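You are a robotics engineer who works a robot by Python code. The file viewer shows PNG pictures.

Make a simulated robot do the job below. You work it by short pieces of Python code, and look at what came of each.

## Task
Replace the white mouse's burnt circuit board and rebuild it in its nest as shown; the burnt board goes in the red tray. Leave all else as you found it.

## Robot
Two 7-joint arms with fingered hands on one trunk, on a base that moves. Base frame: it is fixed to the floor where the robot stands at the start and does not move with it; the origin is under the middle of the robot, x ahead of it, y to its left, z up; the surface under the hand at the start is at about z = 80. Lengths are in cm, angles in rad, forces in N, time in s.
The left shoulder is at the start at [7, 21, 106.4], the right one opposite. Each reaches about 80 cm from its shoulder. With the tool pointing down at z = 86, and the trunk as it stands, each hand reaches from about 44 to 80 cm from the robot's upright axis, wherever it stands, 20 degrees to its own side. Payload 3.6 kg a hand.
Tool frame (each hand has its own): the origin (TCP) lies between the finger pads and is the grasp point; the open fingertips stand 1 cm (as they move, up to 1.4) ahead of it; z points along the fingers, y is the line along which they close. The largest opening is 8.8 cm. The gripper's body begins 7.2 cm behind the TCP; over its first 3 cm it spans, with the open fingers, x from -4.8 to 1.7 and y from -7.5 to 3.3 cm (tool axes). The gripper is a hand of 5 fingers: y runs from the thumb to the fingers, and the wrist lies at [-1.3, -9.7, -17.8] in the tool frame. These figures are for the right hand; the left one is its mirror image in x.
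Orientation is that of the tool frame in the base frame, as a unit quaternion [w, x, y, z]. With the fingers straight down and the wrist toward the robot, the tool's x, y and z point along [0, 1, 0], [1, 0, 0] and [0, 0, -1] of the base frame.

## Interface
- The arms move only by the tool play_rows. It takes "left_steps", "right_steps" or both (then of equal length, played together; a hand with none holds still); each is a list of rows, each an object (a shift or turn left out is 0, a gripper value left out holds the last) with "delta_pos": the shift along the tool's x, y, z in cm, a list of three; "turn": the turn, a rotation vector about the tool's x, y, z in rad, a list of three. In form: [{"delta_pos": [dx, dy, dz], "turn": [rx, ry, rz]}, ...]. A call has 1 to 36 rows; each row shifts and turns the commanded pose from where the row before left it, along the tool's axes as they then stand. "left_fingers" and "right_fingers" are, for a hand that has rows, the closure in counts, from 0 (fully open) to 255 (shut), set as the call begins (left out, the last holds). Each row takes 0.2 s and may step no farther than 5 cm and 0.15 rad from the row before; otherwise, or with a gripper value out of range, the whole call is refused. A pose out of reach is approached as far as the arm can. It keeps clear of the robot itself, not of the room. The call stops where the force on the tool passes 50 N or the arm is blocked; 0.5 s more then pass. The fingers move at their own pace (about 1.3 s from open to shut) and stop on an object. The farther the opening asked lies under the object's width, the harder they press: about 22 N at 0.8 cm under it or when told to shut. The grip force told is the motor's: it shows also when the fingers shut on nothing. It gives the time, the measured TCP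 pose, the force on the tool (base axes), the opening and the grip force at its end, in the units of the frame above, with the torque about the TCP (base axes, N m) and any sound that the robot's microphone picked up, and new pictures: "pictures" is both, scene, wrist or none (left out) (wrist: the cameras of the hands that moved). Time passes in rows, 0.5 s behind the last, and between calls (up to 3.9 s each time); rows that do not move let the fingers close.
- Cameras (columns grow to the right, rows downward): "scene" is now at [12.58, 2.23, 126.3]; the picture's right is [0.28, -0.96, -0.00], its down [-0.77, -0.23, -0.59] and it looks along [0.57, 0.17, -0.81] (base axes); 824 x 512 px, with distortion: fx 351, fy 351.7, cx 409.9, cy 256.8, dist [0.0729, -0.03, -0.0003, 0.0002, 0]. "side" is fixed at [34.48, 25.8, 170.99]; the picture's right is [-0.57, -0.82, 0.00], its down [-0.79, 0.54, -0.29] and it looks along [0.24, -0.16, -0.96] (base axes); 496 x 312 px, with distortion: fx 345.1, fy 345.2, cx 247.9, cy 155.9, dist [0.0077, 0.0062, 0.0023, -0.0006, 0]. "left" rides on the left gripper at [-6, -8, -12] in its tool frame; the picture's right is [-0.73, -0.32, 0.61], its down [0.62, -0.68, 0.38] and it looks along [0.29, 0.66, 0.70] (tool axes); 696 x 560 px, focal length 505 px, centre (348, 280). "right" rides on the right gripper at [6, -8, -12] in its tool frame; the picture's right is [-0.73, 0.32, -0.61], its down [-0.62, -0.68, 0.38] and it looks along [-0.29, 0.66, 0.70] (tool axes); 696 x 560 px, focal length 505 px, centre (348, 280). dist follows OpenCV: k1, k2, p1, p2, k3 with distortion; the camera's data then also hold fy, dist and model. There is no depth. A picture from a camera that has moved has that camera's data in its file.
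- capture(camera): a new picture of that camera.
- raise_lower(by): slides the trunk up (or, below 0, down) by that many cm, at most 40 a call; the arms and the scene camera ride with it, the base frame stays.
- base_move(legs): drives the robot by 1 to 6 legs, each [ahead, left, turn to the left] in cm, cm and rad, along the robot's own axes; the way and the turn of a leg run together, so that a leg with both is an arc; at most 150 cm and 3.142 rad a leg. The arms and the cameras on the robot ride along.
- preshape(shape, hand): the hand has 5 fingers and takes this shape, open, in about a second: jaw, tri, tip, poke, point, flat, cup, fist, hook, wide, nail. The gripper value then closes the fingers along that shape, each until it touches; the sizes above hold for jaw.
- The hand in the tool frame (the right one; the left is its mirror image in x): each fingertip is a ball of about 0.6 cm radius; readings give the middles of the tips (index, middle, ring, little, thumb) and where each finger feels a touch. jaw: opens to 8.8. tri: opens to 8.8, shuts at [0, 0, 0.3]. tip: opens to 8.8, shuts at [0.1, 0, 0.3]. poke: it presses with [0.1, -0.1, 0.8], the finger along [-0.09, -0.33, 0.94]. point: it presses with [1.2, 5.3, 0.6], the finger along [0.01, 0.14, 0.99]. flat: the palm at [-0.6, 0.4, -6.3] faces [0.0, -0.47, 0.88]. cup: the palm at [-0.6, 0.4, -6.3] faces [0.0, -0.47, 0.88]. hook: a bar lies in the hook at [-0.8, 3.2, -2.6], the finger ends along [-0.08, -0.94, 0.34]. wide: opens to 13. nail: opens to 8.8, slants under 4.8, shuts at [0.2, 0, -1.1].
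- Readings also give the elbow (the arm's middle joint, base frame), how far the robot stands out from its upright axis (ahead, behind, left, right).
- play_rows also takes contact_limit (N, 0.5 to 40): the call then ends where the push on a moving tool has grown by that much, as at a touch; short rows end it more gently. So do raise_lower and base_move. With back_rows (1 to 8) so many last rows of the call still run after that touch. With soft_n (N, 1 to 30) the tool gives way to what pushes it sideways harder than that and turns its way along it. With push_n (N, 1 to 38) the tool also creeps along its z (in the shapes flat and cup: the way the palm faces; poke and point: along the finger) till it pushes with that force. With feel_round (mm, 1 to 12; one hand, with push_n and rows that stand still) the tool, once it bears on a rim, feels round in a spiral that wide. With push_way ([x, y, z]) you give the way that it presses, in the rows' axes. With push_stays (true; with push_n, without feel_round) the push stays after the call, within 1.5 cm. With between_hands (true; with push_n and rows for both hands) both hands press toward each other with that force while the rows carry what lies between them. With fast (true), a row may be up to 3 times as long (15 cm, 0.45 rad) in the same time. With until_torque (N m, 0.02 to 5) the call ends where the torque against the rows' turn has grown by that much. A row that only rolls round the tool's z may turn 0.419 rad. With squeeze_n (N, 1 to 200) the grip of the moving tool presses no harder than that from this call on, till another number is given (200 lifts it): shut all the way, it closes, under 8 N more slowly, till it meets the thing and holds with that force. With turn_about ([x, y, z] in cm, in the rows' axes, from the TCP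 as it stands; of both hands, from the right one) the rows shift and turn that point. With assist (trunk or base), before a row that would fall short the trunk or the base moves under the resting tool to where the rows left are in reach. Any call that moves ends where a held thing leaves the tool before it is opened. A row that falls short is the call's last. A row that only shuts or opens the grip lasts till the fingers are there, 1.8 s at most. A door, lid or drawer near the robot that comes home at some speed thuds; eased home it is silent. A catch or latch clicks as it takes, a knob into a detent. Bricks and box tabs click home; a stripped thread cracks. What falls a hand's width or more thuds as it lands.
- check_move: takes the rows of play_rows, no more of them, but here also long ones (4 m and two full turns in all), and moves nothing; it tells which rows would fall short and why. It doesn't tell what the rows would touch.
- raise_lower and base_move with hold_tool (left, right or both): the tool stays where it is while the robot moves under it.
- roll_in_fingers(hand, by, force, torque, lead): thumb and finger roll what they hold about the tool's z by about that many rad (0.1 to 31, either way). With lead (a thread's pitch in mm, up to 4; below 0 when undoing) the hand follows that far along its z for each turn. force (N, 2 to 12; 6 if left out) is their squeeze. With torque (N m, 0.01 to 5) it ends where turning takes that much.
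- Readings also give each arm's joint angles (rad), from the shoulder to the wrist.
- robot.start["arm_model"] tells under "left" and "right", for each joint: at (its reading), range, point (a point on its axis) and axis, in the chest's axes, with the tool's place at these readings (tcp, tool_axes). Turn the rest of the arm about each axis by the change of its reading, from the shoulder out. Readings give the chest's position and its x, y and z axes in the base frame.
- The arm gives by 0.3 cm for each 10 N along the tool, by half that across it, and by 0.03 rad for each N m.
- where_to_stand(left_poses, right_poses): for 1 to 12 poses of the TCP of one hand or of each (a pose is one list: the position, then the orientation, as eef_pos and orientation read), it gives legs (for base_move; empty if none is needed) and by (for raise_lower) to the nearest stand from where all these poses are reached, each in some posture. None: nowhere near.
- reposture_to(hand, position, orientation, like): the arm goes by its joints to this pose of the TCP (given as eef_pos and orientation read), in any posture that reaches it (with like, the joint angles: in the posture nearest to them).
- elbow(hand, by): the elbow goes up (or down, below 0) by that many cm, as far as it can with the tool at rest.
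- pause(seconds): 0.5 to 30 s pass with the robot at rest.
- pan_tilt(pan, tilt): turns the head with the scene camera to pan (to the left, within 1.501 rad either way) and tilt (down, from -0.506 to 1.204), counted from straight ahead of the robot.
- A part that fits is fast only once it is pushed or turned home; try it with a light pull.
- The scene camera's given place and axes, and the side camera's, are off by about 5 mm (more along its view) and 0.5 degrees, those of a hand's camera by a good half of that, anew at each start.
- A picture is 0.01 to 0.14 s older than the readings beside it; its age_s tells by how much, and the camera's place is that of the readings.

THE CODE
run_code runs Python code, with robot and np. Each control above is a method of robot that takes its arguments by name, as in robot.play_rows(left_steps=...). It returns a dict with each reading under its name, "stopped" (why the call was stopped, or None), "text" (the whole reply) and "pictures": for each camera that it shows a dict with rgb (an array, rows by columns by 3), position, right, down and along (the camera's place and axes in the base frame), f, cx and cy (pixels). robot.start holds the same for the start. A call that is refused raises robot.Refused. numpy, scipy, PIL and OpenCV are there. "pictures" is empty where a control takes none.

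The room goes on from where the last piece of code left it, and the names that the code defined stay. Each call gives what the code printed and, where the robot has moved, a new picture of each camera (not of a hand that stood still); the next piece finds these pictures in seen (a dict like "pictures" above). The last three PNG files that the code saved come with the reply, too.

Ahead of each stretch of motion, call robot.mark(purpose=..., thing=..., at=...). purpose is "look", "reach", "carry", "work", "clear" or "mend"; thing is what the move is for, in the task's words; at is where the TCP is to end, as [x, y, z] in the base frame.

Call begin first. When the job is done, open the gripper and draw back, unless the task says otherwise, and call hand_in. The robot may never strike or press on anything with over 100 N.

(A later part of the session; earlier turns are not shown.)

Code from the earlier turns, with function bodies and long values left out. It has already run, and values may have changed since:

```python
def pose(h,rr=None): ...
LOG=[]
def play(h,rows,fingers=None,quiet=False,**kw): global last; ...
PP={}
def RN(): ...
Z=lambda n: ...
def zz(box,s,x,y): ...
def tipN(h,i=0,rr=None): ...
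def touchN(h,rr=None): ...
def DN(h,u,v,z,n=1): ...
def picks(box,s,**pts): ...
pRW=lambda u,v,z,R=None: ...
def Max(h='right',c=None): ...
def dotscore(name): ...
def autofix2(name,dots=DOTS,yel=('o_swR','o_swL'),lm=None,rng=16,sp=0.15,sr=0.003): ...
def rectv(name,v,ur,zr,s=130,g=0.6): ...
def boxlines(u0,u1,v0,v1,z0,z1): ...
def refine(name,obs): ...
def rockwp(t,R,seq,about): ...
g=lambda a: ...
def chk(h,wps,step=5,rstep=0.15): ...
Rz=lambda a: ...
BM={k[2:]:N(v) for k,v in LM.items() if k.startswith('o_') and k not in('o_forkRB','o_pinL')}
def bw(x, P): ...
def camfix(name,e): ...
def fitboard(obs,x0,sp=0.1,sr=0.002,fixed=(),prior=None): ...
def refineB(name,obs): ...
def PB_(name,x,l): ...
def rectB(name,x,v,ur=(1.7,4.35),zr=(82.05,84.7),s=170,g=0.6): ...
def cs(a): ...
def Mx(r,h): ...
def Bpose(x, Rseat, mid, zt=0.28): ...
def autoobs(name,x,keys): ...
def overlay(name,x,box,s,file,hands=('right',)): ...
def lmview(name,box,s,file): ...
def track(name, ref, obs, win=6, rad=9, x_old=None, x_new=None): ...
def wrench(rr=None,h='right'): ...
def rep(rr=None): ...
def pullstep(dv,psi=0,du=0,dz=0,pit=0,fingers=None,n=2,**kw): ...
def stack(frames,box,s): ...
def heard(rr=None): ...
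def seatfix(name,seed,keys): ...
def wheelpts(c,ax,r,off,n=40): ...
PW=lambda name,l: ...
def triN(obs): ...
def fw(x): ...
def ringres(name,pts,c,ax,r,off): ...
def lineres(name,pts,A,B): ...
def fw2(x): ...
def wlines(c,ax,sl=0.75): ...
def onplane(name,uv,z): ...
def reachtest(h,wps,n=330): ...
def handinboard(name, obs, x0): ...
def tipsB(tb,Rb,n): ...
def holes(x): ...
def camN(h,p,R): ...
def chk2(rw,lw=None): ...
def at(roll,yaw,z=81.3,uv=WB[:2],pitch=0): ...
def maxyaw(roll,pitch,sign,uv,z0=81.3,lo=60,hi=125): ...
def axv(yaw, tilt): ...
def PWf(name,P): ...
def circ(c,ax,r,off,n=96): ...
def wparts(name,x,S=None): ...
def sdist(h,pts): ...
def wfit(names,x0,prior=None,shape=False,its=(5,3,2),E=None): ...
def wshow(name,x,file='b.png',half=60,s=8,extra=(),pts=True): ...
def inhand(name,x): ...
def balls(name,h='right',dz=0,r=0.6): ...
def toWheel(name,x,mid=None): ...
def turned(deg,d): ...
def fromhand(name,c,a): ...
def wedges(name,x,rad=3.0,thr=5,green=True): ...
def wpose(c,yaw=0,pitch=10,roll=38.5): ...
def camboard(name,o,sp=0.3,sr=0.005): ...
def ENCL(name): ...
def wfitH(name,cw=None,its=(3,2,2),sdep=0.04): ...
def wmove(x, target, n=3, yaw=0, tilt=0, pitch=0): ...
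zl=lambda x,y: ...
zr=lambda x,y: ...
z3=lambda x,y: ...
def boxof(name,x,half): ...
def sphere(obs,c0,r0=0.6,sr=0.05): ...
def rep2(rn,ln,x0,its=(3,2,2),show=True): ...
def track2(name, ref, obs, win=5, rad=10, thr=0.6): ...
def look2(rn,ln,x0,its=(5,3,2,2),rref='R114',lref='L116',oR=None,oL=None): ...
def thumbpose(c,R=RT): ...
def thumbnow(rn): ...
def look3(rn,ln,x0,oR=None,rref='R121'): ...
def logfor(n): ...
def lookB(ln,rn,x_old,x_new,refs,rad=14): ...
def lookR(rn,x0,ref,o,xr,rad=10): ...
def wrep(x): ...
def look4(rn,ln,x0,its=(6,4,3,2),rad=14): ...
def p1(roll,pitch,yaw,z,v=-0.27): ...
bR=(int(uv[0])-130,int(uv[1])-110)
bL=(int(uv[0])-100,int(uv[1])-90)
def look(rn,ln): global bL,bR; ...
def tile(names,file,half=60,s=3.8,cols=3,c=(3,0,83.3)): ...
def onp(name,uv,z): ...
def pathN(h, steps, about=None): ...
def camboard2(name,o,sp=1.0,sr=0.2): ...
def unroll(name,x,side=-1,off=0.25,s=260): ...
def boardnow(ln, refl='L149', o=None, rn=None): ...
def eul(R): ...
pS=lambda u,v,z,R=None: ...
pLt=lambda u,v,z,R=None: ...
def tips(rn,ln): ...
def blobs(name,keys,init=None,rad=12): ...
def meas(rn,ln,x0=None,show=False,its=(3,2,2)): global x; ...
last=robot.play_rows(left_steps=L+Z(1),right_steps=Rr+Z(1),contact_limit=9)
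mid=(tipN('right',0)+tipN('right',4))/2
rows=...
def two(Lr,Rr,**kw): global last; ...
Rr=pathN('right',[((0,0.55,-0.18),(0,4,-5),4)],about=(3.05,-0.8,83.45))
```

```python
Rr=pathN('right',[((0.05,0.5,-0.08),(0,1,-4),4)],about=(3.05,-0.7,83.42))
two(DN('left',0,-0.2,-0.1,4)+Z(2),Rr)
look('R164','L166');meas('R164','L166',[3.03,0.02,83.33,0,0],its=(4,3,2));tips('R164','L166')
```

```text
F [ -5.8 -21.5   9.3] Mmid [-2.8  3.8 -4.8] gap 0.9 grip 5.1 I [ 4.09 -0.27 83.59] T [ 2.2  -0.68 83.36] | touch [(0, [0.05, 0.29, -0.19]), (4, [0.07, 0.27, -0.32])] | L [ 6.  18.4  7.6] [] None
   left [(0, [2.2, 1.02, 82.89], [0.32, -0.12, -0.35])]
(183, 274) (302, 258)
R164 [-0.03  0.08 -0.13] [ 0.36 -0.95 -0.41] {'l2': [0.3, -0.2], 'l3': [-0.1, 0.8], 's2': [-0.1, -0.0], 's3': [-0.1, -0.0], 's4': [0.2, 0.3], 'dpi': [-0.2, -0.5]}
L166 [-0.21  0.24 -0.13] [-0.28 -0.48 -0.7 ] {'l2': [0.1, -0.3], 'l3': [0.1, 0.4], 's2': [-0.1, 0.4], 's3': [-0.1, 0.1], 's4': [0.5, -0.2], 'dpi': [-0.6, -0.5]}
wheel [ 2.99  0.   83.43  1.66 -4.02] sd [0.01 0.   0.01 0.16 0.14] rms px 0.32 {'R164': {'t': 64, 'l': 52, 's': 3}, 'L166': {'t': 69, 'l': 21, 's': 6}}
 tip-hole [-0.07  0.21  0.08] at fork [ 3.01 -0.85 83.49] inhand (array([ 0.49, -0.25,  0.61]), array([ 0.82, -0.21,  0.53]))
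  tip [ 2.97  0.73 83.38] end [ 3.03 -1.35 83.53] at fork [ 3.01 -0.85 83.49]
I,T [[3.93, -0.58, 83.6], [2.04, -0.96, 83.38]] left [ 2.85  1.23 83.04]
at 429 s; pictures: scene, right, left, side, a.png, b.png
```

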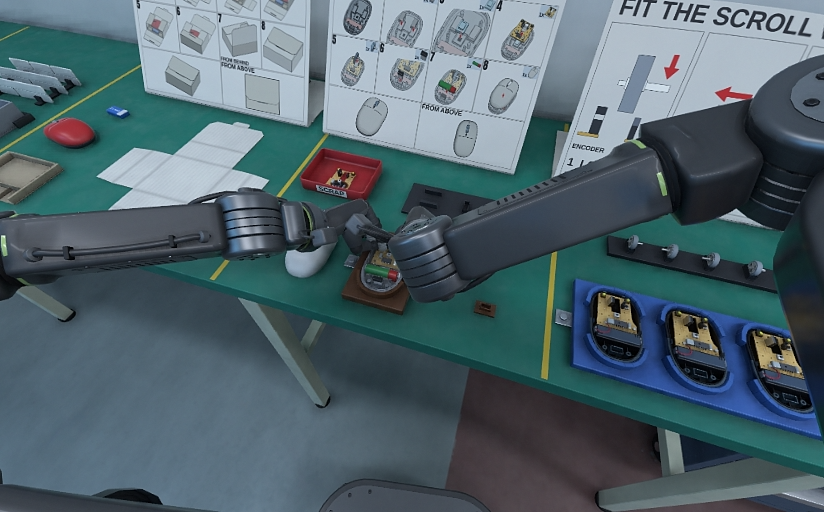

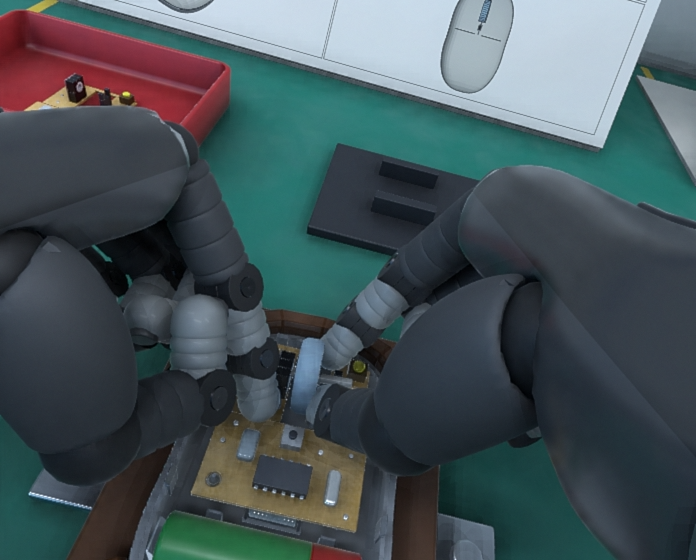

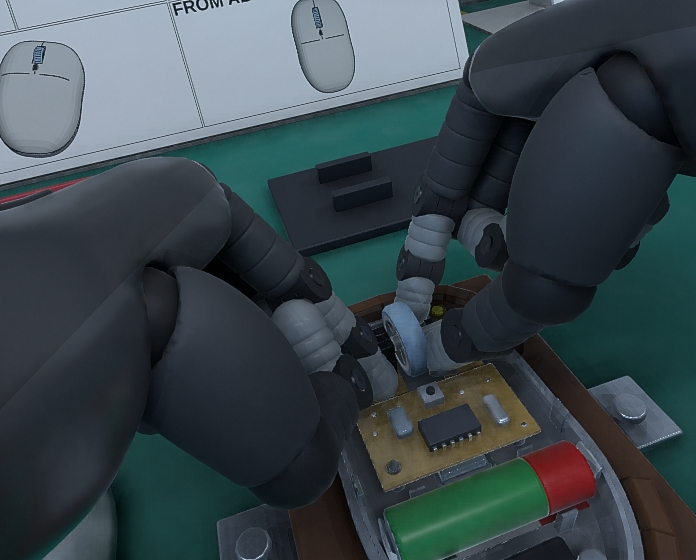

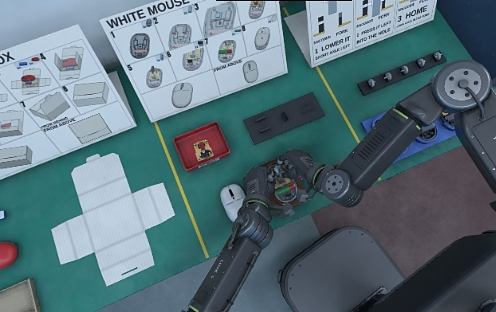

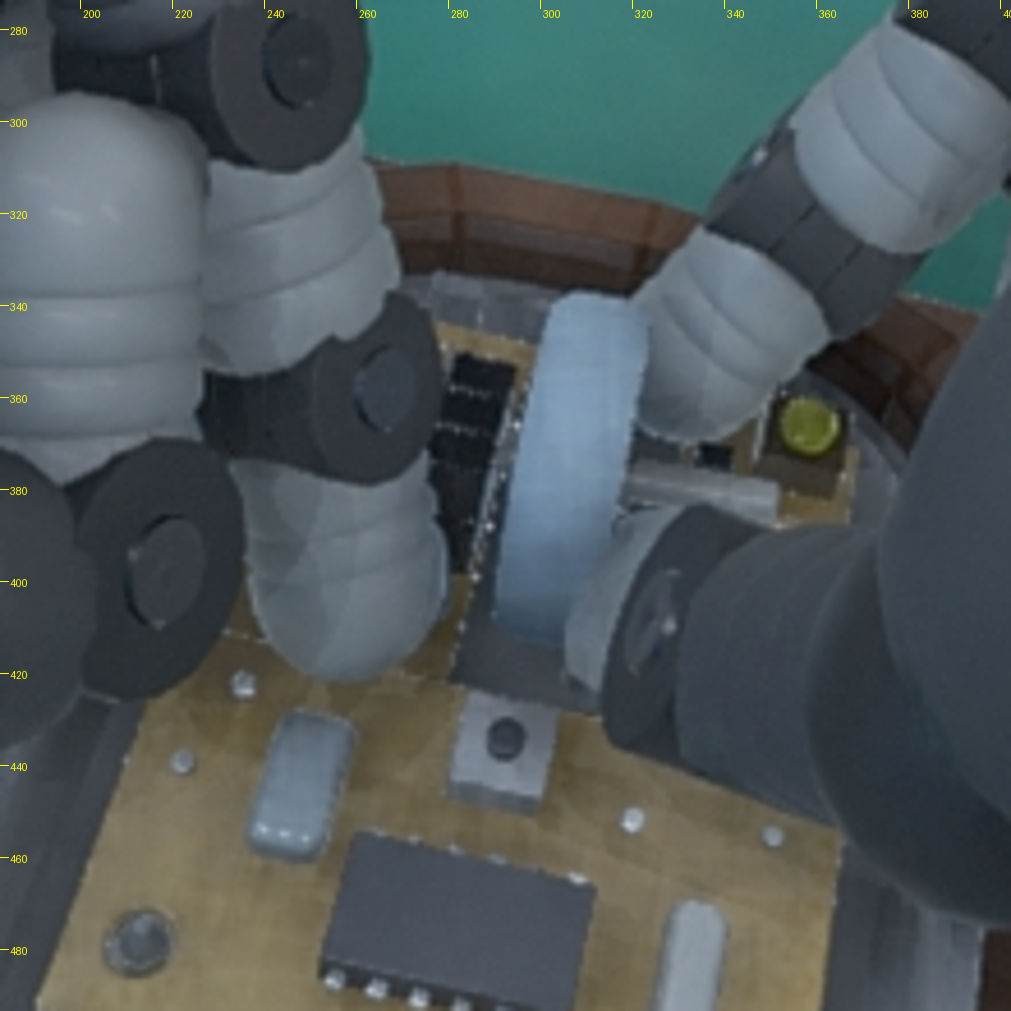

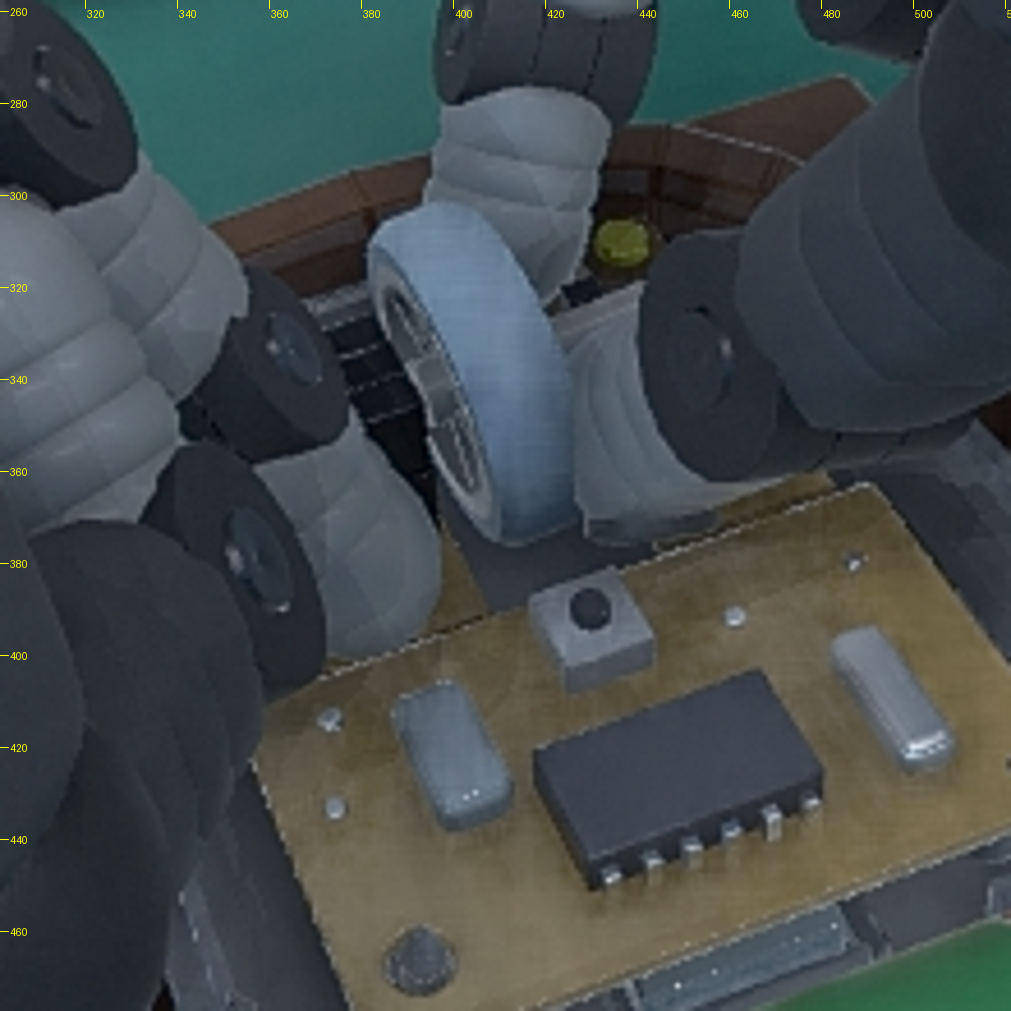

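```python
Rr=pathN('right',[((0,0.05,-0.08),(0,8,0),3),((0.1,0.55,-0.2),(0,9,-4),4)],about=(2.3,-0.7,83.38))
print(robot.check_move(right_steps=Rr)['text'][:120])
play('right',Rr+Z(2),quiet=True);rep();print(touchN('left'))
look('R165','L167');meas('R165','L167',[3.0,0.03,83.36,0,-1],its=(4,3,2));tips('R165','L167')
```

```text
every row is in reach
right fingertips at the last pose, as now bent (base frame): [[48.9, 7.5, 82.7], [46.9, 5.1, 86.8]
F [ -4.  -23.4  15. ] Mmid [-3.4  4.8 -4.4] gap 0.77 grip 4.5 I [ 4.01 -0.31 83.43] T [ 2.19 -0.62 83.41] | touch [(0, [-0.08, 0.14, -0.11]), (4, [-0.01, 0.17, -0.37])] | L [-4.4  6.2  4. ] [] None
[(0, [2.22, 0.95, 83.3], [0.6, -0.05, -0.09])]
(187, 272) (291, 253)
R165 [ 0.03  0.06 -0.07] [ 0.38 -0.75  0.14] {'l0': [0.3, 0.1], 'l3': [-2.6, 3.6], 's2': [0.1, -0.4], 's3': [-1.0, -0.0], 's4': [0.2, 0.1], 'dpi': [0.3, -0.6]}
Traceback (most recent call last):
  File "code314", line 22, in meas
    o=blobs(n,KS,PREV[n[0]]);camboard(n,o);PREV[n[0]]=n
                             ~~~~~~~~^^^^^
  File "code219", line 6, in camboard
    s=least_squares(f,np.zeros(6),loss='soft_l1');PP[name]=s.x
  File "code219", line 5, in f
    PP[name]=e;return np.r_[((PWf(name,P)-U)/0.3).ravel(),e[:3]/sp,e[3:]/sr]
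                              ~~~^^^^^^^^
  File "code205", line 8, in PWf
    Rc,pos=camfix(name,PP.get(name,np.zeros(6)));X=np.asarray(P,float)@RN().T+W(0,0,0)
                                                   ~~~~~~~~~~~~~~~~~~~^~~~~~~
ValueError: matmul: Input operand 1 has a mismatch in its core dimension 0, with gufunc signature (n?,k),(k,m?)->(n?,m?) (size 3 is different from 0)
at 431 s; pictures: scene, right, left, side, a.png, b.png
```

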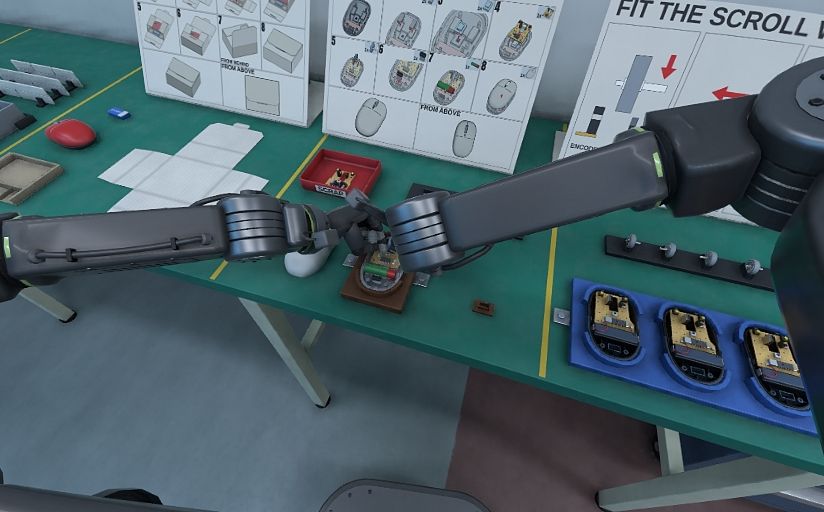

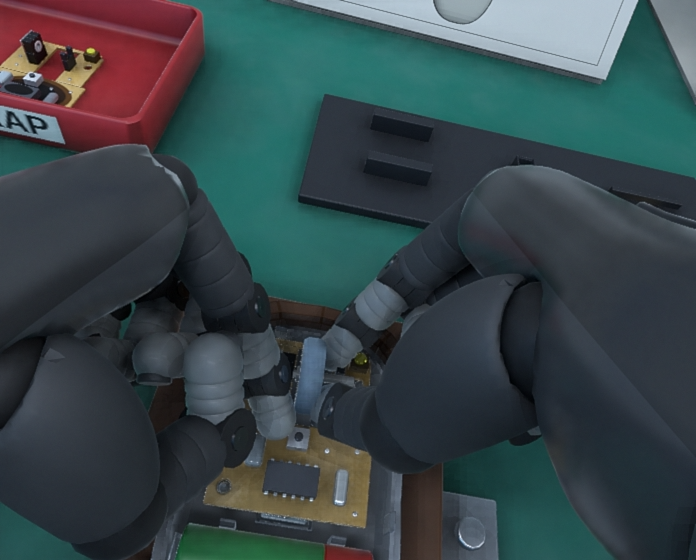

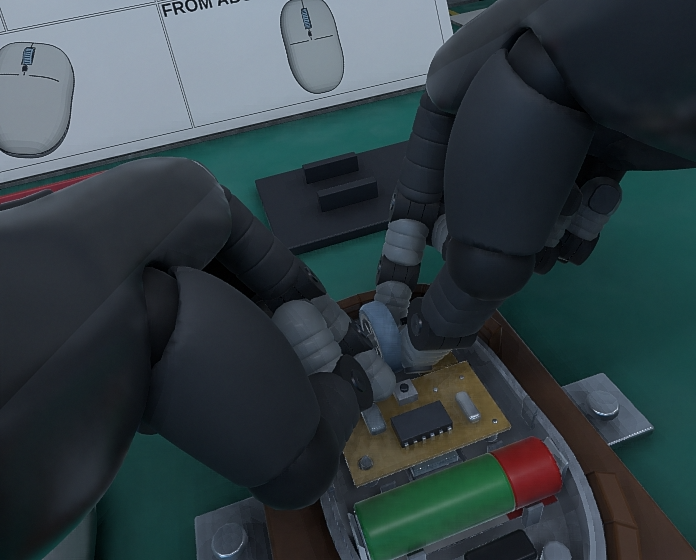

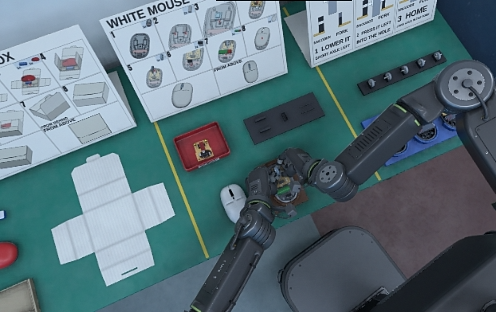

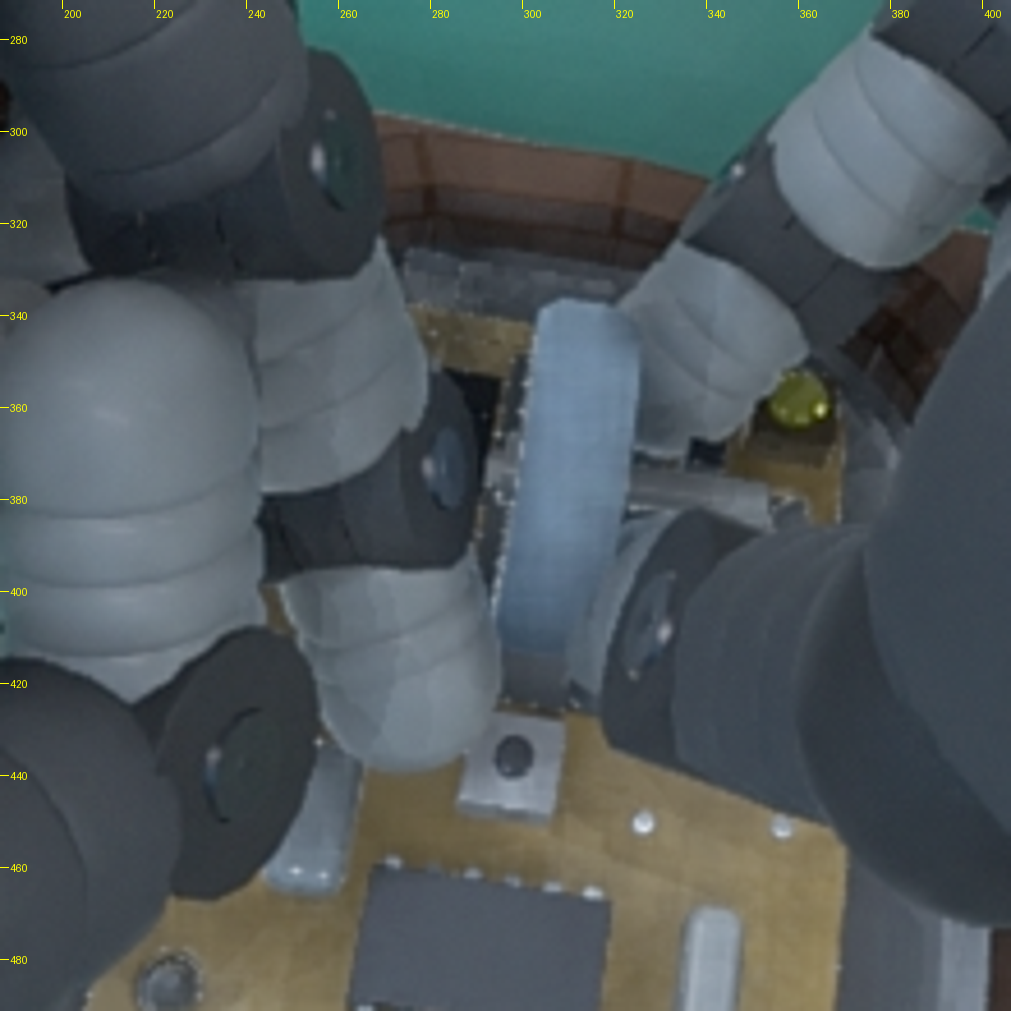

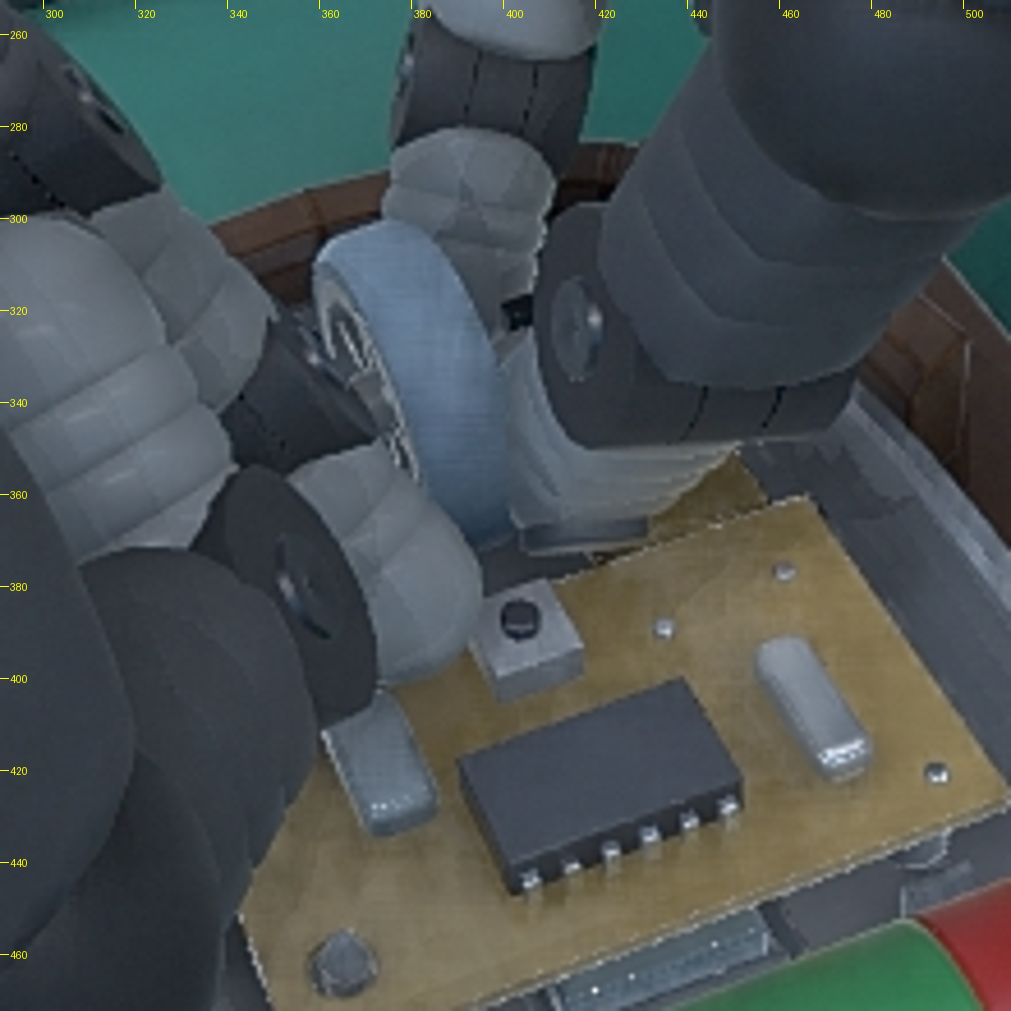

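```python
BM['icRR']=onp('L166',zz((302,258),4.6,822,772),82.85).tolist()
oR=picks(bR,4.6,dpi=(514,755),s2=(643,822),s4=(782,826),swR=(800,398),stR=(845,836),hL=(170,983))
camboard('R165',oR)
oL=picks(bL,4.6,dpi=(520,619),s2=(665,628),s4=(784,571),s3=(937,773),stR=(808,495),hL=(344,968))
camboard('L167',oL);PREV={'R':'R165','L':'L167'}
x=rep2('R165','L167',[3.0,0.03,83.36,0,-1],its=(4,3,2));wrep(x);tips('R165','L167')
```

```text
R165 [ 0.1   0.04 -0.09] [ 0.48 -0.6  -0.14] {'dpi': [0.0, -0.1], 's2': [-0.2, -0.1], 's4': [-0.1, 0.9], 'swR': [-0.0, 0.2], 'stR': [1.3, -16.6], 'hL': [-0.0, 0.0]}
L167 [ 0.17  0.03 -0.14] [ 0.26 -0.51 -0.71] {'dpi': [0.1, 0.2], 's2': [-0.0, -0.0], 's4': [0.6, -0.1], 's3': [0.0, 0.0], 'stR': [-0.5, 0.0], 'hL': [-0.1, -0.1]}
wheel [ 3.01  0.01 83.39  2.13 -0.4 ] sd [0.01 0.   0.02 0.19 0.2 ] rms px 0.55 {'R165': {'t': 60, 'l': 46, 's': 6}, 'L167': {'t': 47, 'l': 24, 's': 0}}
 tip-hole [-0.06  0.21  0.09] at fork [ 3.04 -0.85 83.4 ] inhand (array([ 0.44, -0.21,  0.59]), array([ 0.84, -0.28,  0.47]))
  tip [ 2.98  0.74 83.39] end [ 3.06 -1.35 83.4 ] at fork [ 3.04 -0.85 83.4 ]
I,T [[3.9, -0.58, 83.43], [2.07, -0.88, 83.42]] left [ 2.41  0.62 83.1 ]
at 431 s; pictures: a.png, b.png
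```

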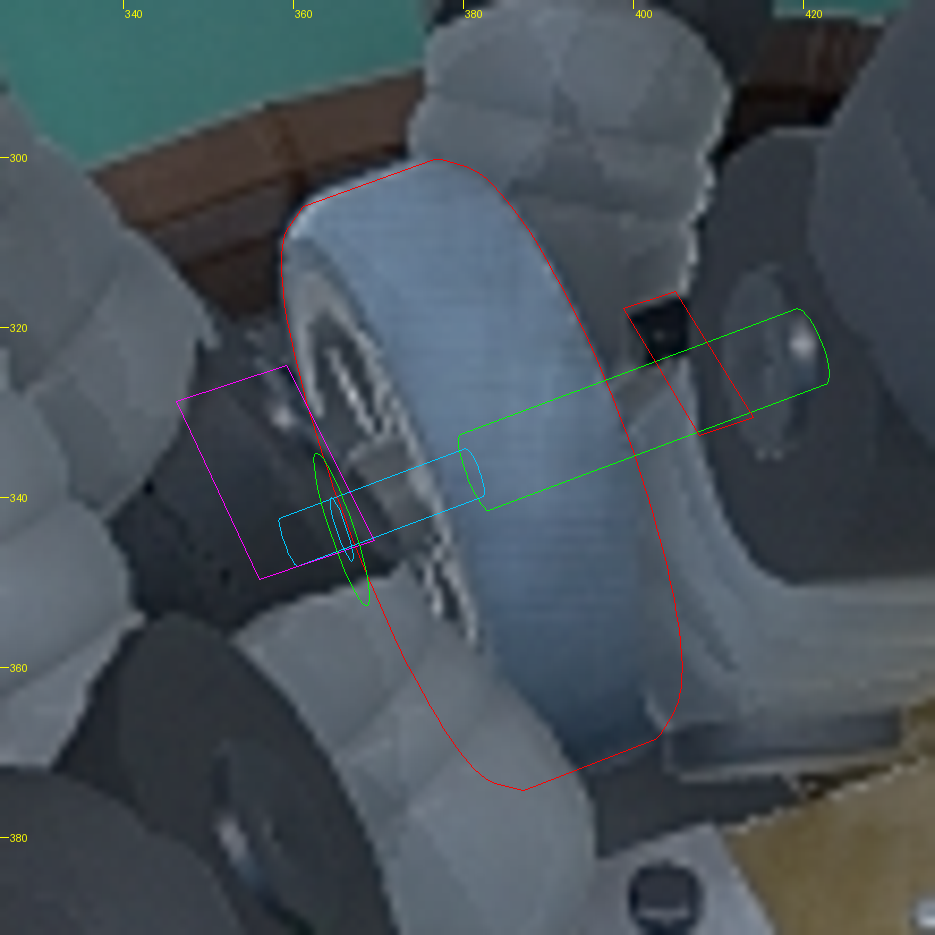

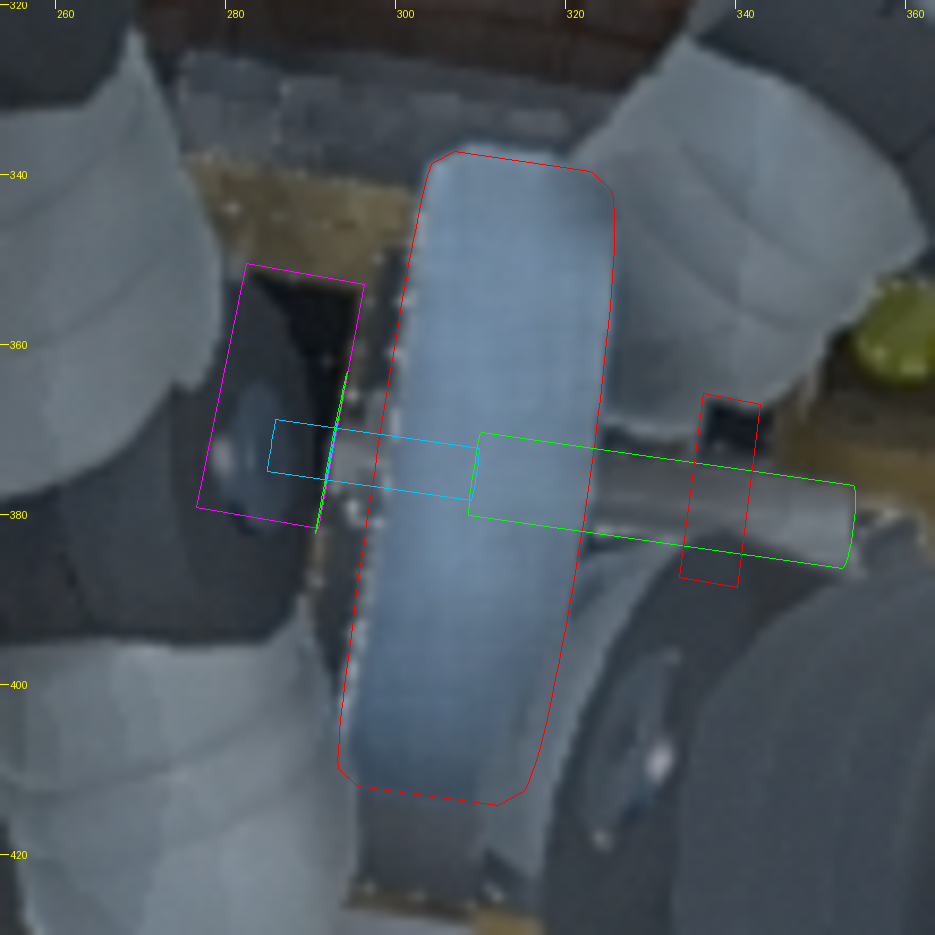

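```python
Rr=pathN('right',[((0.05,0.62,-0.1),(0,0,-4),5)],about=(3.0,-0.7,83.4))
two(DN('left',-0.15,0.3,-0.08,3),Rr+Z(2))
look('R166','L168')
```

```text
F [ -8.9 -34.3  15.7] Mmid [-0.4  7.5 -9.7] gap 0.79 grip 4.4 I [ 4.08 -0.21 83.29] T [ 2.28 -0.55 83.19] | touch [(0, [-0.04, 0.16, -0.04]), (4, [-0.06, 0.17, -0.4])] | L [-2.   1.6  6.2] [] None
   left [(0, [1.84, 0.94, 82.62], [0.21, -0.01, -0.57])]
(188, 274) (288, 253)
at 433 s; pictures: scene, right, side, a.png, b.png
```

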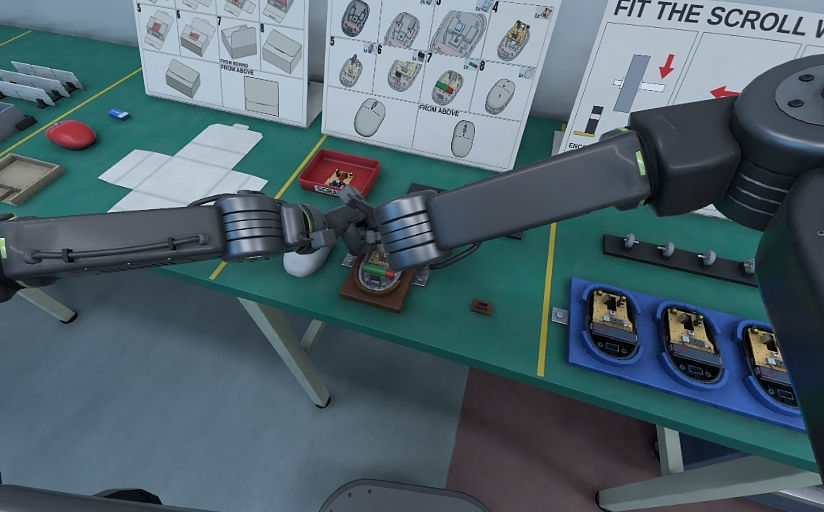

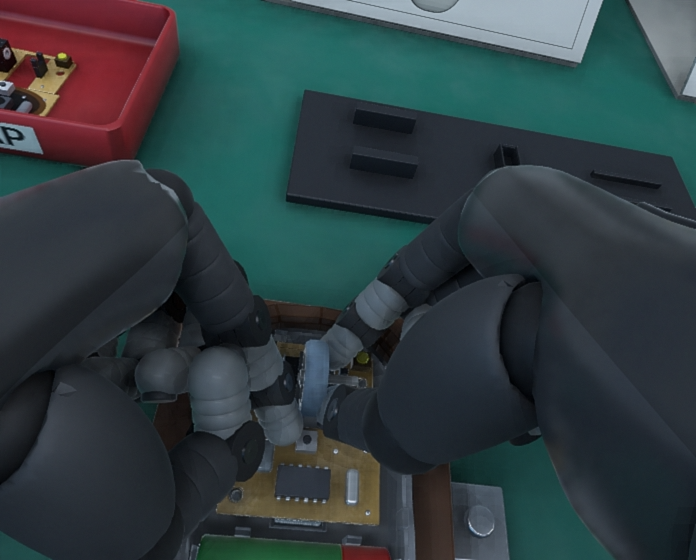

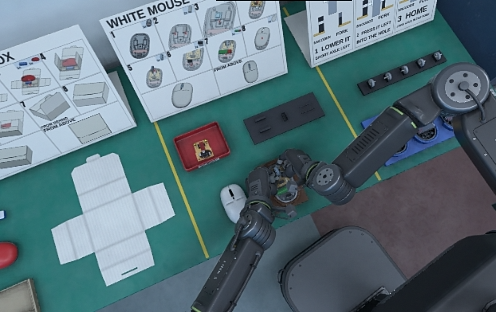

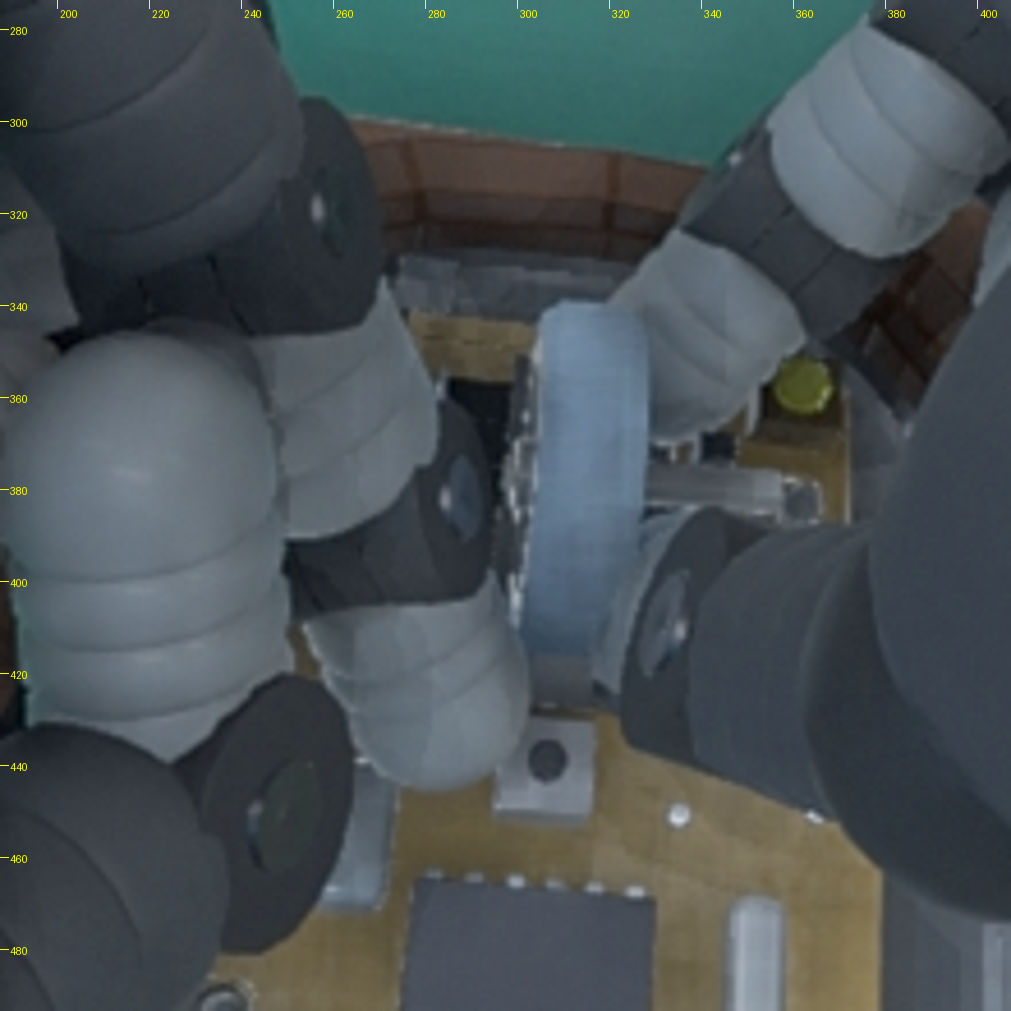

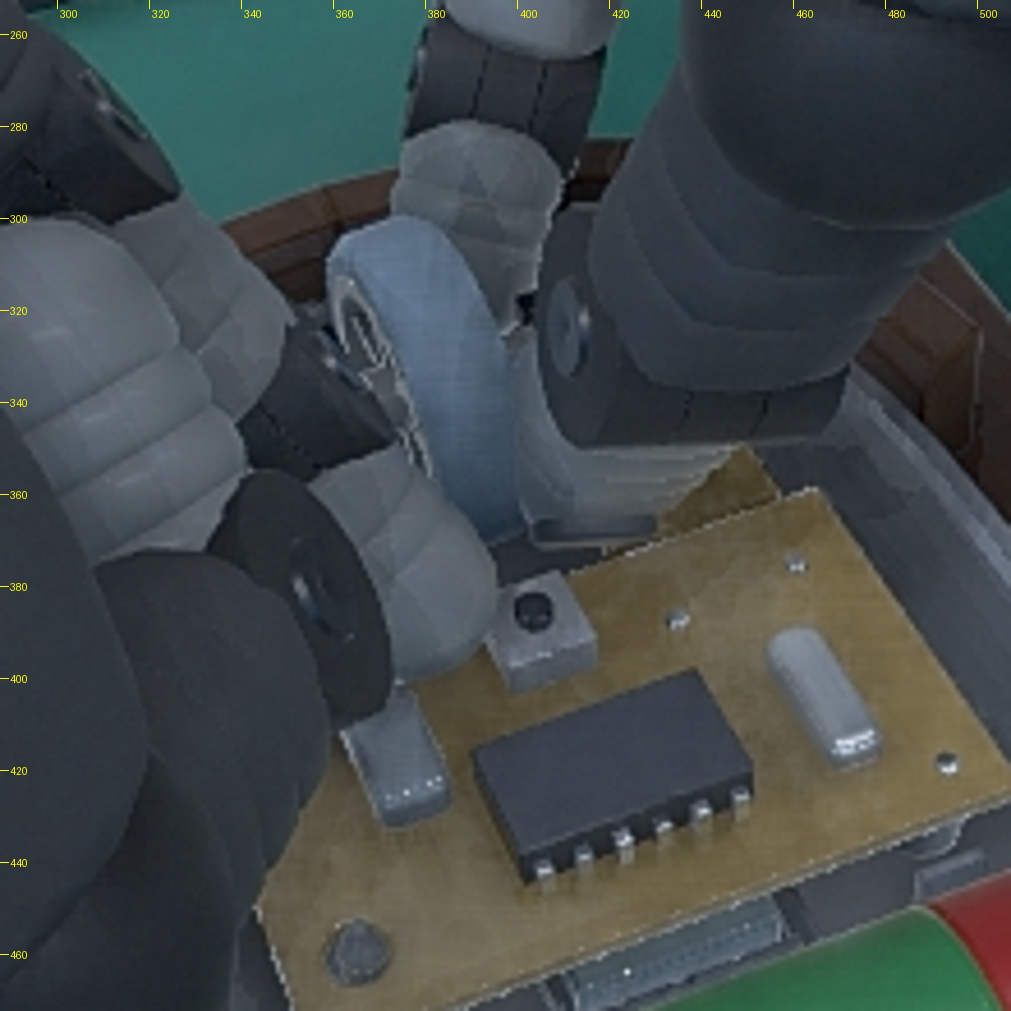

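```python
oR=picks(bR,4.6,dpi=(547,760),s2=(679,815),s4=(815,817),swR=(804,386),hL=(224,1005))
camboard('R166',oR)
oL=picks(bL,4.6,dpi=(533,610),s2=(678,620),s4=(796,564),s3=(948,764),stR=(816,489),hL=(358,957))
camboard('L168',oL);PREV={'R':'R166','L':'L168'}
x=rep2('R166','L168',[3.0,0.04,83.38,0,0],its=(4,3,2));wrep(x);tips('R166','L168');print(last['text'][:300]); print([l for r in LOG[-8:] for l in r['text'].split('\n') if 'heard' in l or 'sound' in l])
```

```text
R166 [ 0.17 -0.01 -0.39] [ 0.32 -0.02 -0.12] {'dpi': [0.3, -0.3], 's2': [-0.3, 0.0], 's4': [-0.1, -0.6], 'swR': [0.3, 0.3], 'hL': [-0.1, 0.4]}
L168 [-0.07  0.1  -0.09] [ 0.16 -0.98 -0.45] {'dpi': [0.0, 0.3], 's2': [-0.3, 0.0], 's4': [0.4, -0.1], 's3': [-0.0, -0.0], 'stR': [0.0, -0.0], 'hL': [-0.1, -0.1]}
wheel [ 3.04  0.03 83.36  2.42  0.61] sd [0.01 0.   0.02 0.2  0.19] rms px 0.49 {'R166': {'t': 49, 'l': 46, 's': 5}, 'L168': {'t': 45, 'l': 11, 's': 0}}
 tip-hole [-0.03  0.24  0.07] at fork [ 3.08 -0.85 83.35] inhand (array([ 0.25, -0.12,  0.7 ]), array([ 0.82, -0.34,  0.46]))
  tip [ 3.01  0.76 83.37] end [ 3.1  -1.32 83.35] at fork [ 3.08 -0.85 83.35]
I,T [[3.87, -0.48, 83.58], [2.06, -0.81, 83.49]] left [ 2.34  0.64 83.1 ]
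t: 433.0
left_eef_pos: [47.11, 8.46, 83.0]
left_orientation: [0.244, 0.743, 0.594, -0.187]
left_contact_force: [-1.0, 1.7, 7.1]
left_mean force: [-1.68, 2.0, 6.15]
left_wrist_torque: [-0.03, 0.03, -0.02]
left_finger_gap: 0.0
left_gripper_force: 0.1
left_shape: poke
left_fingertips: [[-0.36, -0.74, -
[]
at 433 s; pictures: a.png, b.png
```

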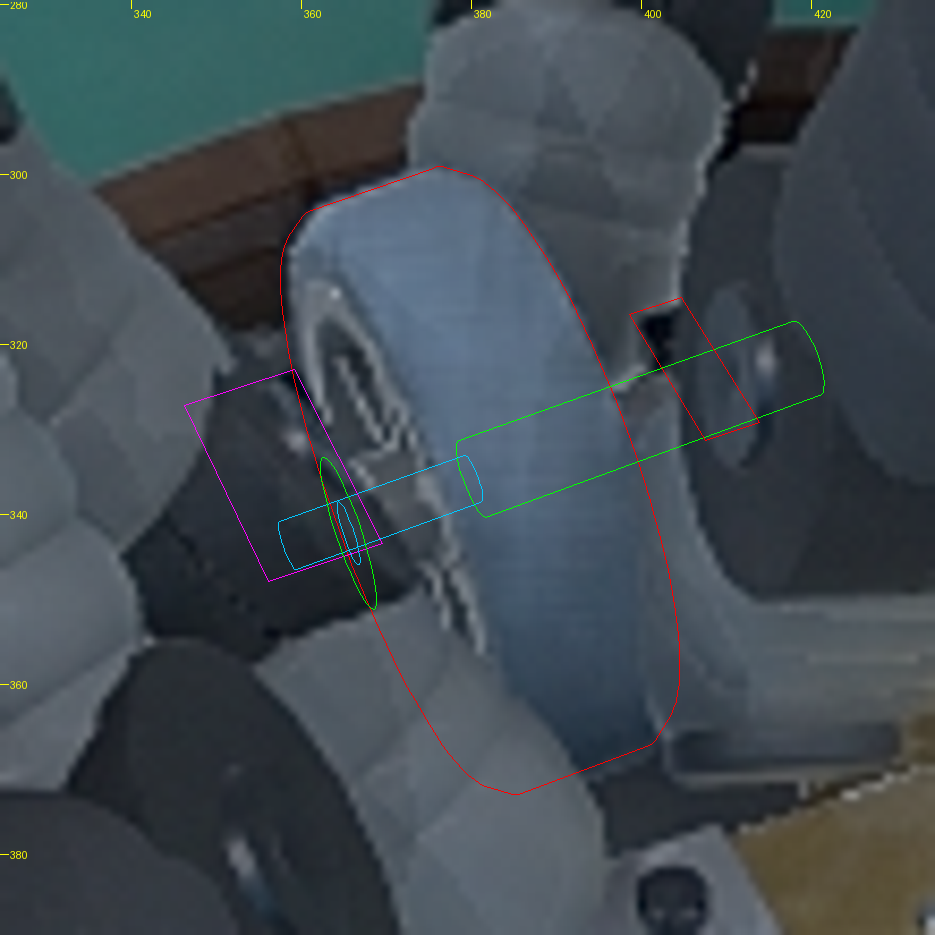

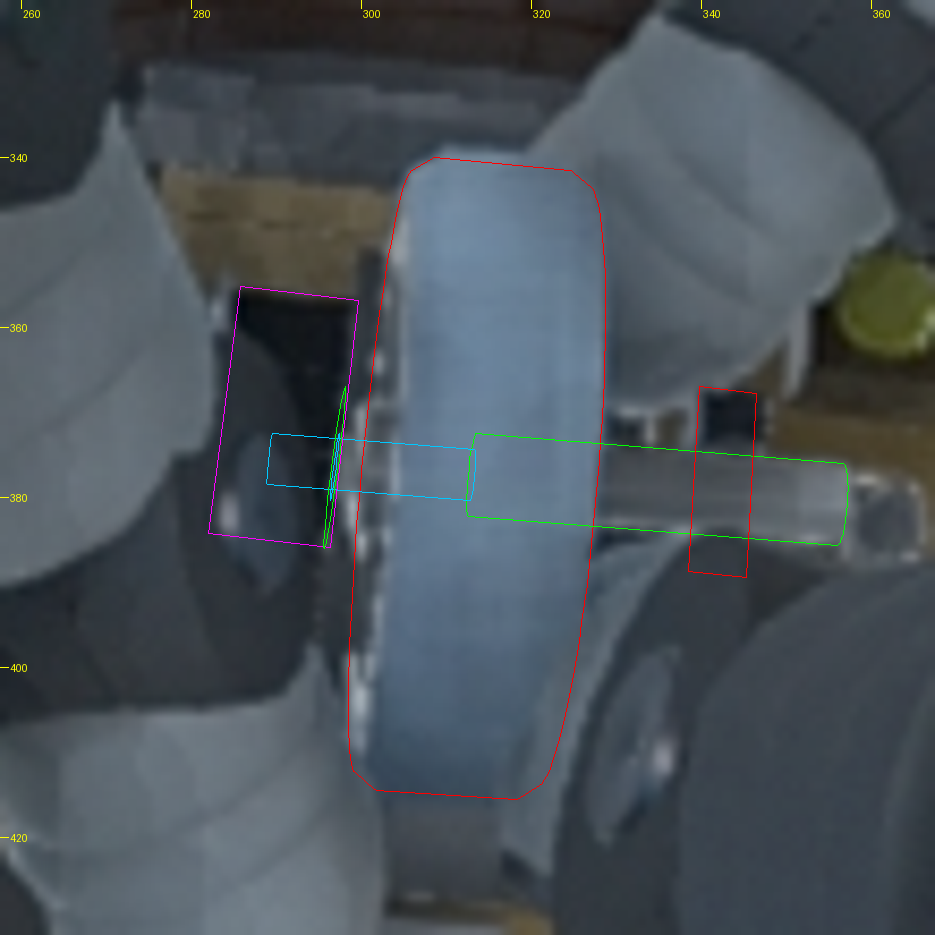

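```python
tile(['R35','R36','R37','R40','R165','R166'],'a.png',half=45,s=5,c=(3,-0.3,83.3))
print([k for k in PP if k[0]=='R' and int(k[1:])<75])
```

```text
['R0', 'R2', 'R7', 'R20', 'R21', 'R22', 'R23', 'R24', 'R25', 'R26', 'R27', 'R28', 'R29', 'R30', 'R31', 'R32', 'R33', 'R35', 'R36', 'R37', 'R38', 'R39', 'R46', 'R48', 'R47', 'R54', 'R61', 'R62', 'R34', 'R63', 'R66', 'R67', 'R68', 'R65']
at 433 s; pictures: a.png
```

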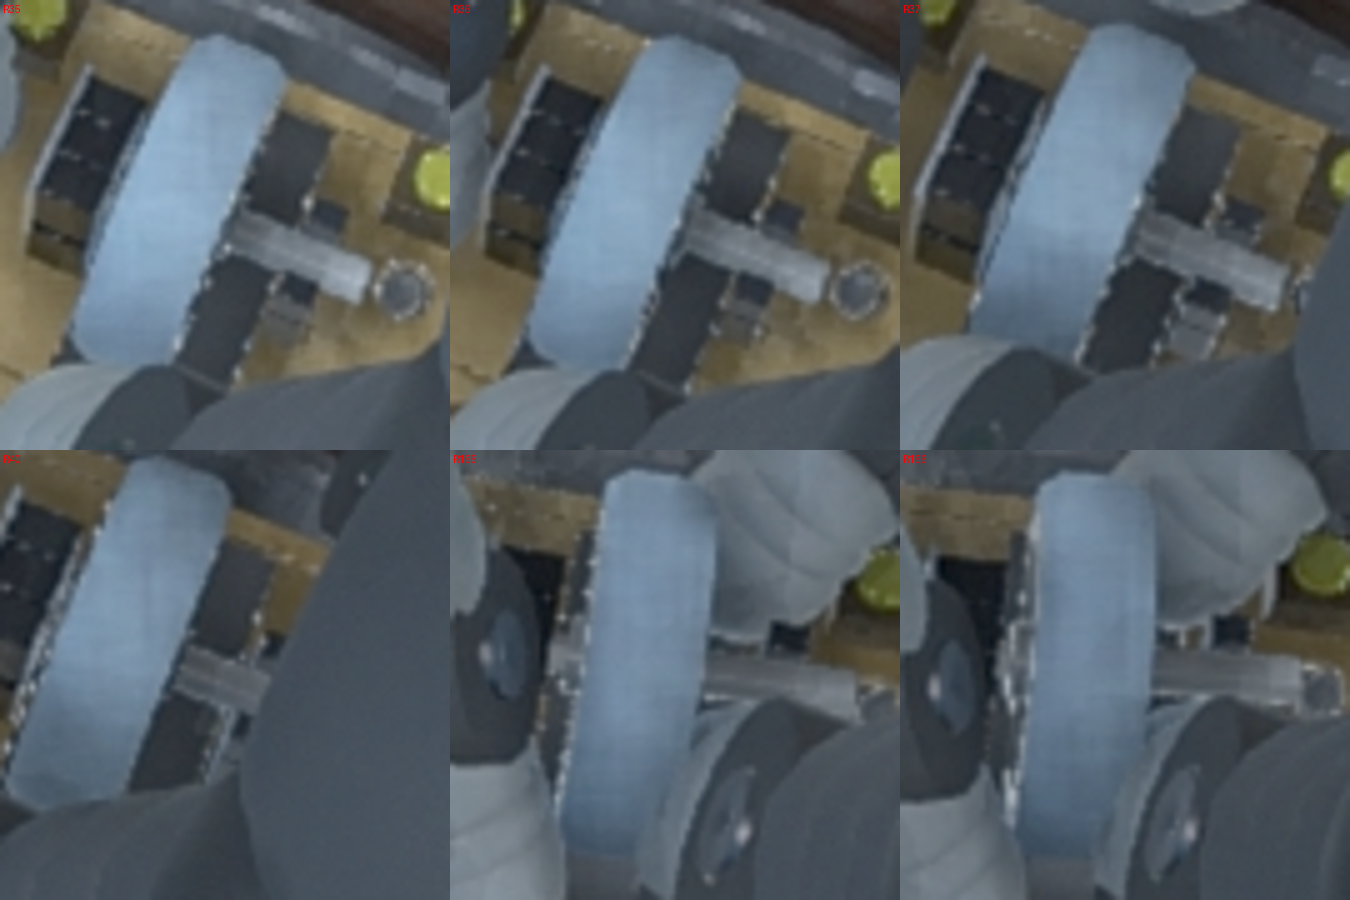

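```python
Rr=pathN('right',[((-0.1,-1.5,0.28),(0,0,13),6)],about=(3.0,-0.7,83.4))
play('right',Rr+Z(2),quiet=True);rep();print(touchN('left'))
look('R167','L169')
```

```text
F [ 0.8 -6.8  6.7] Mmid [-6.2 -6.  -6.5] gap 0.72 grip 5.1 I [ 3.93 -0.44 83.26] T [ 2.19 -0.62 83.38] | touch [(0, [-0.02, 0.15, -0.3]), (4, [0.24, 0.19, -0.07])] | L [-2.6 -2.8 10.4] [] None
[(0, [1.86, 1.06, 82.58], [0.14, 0.04, -0.78])]
(181, 264) (293, 254)
at 435 s; pictures: scene, right, side, a.png, b.png
```

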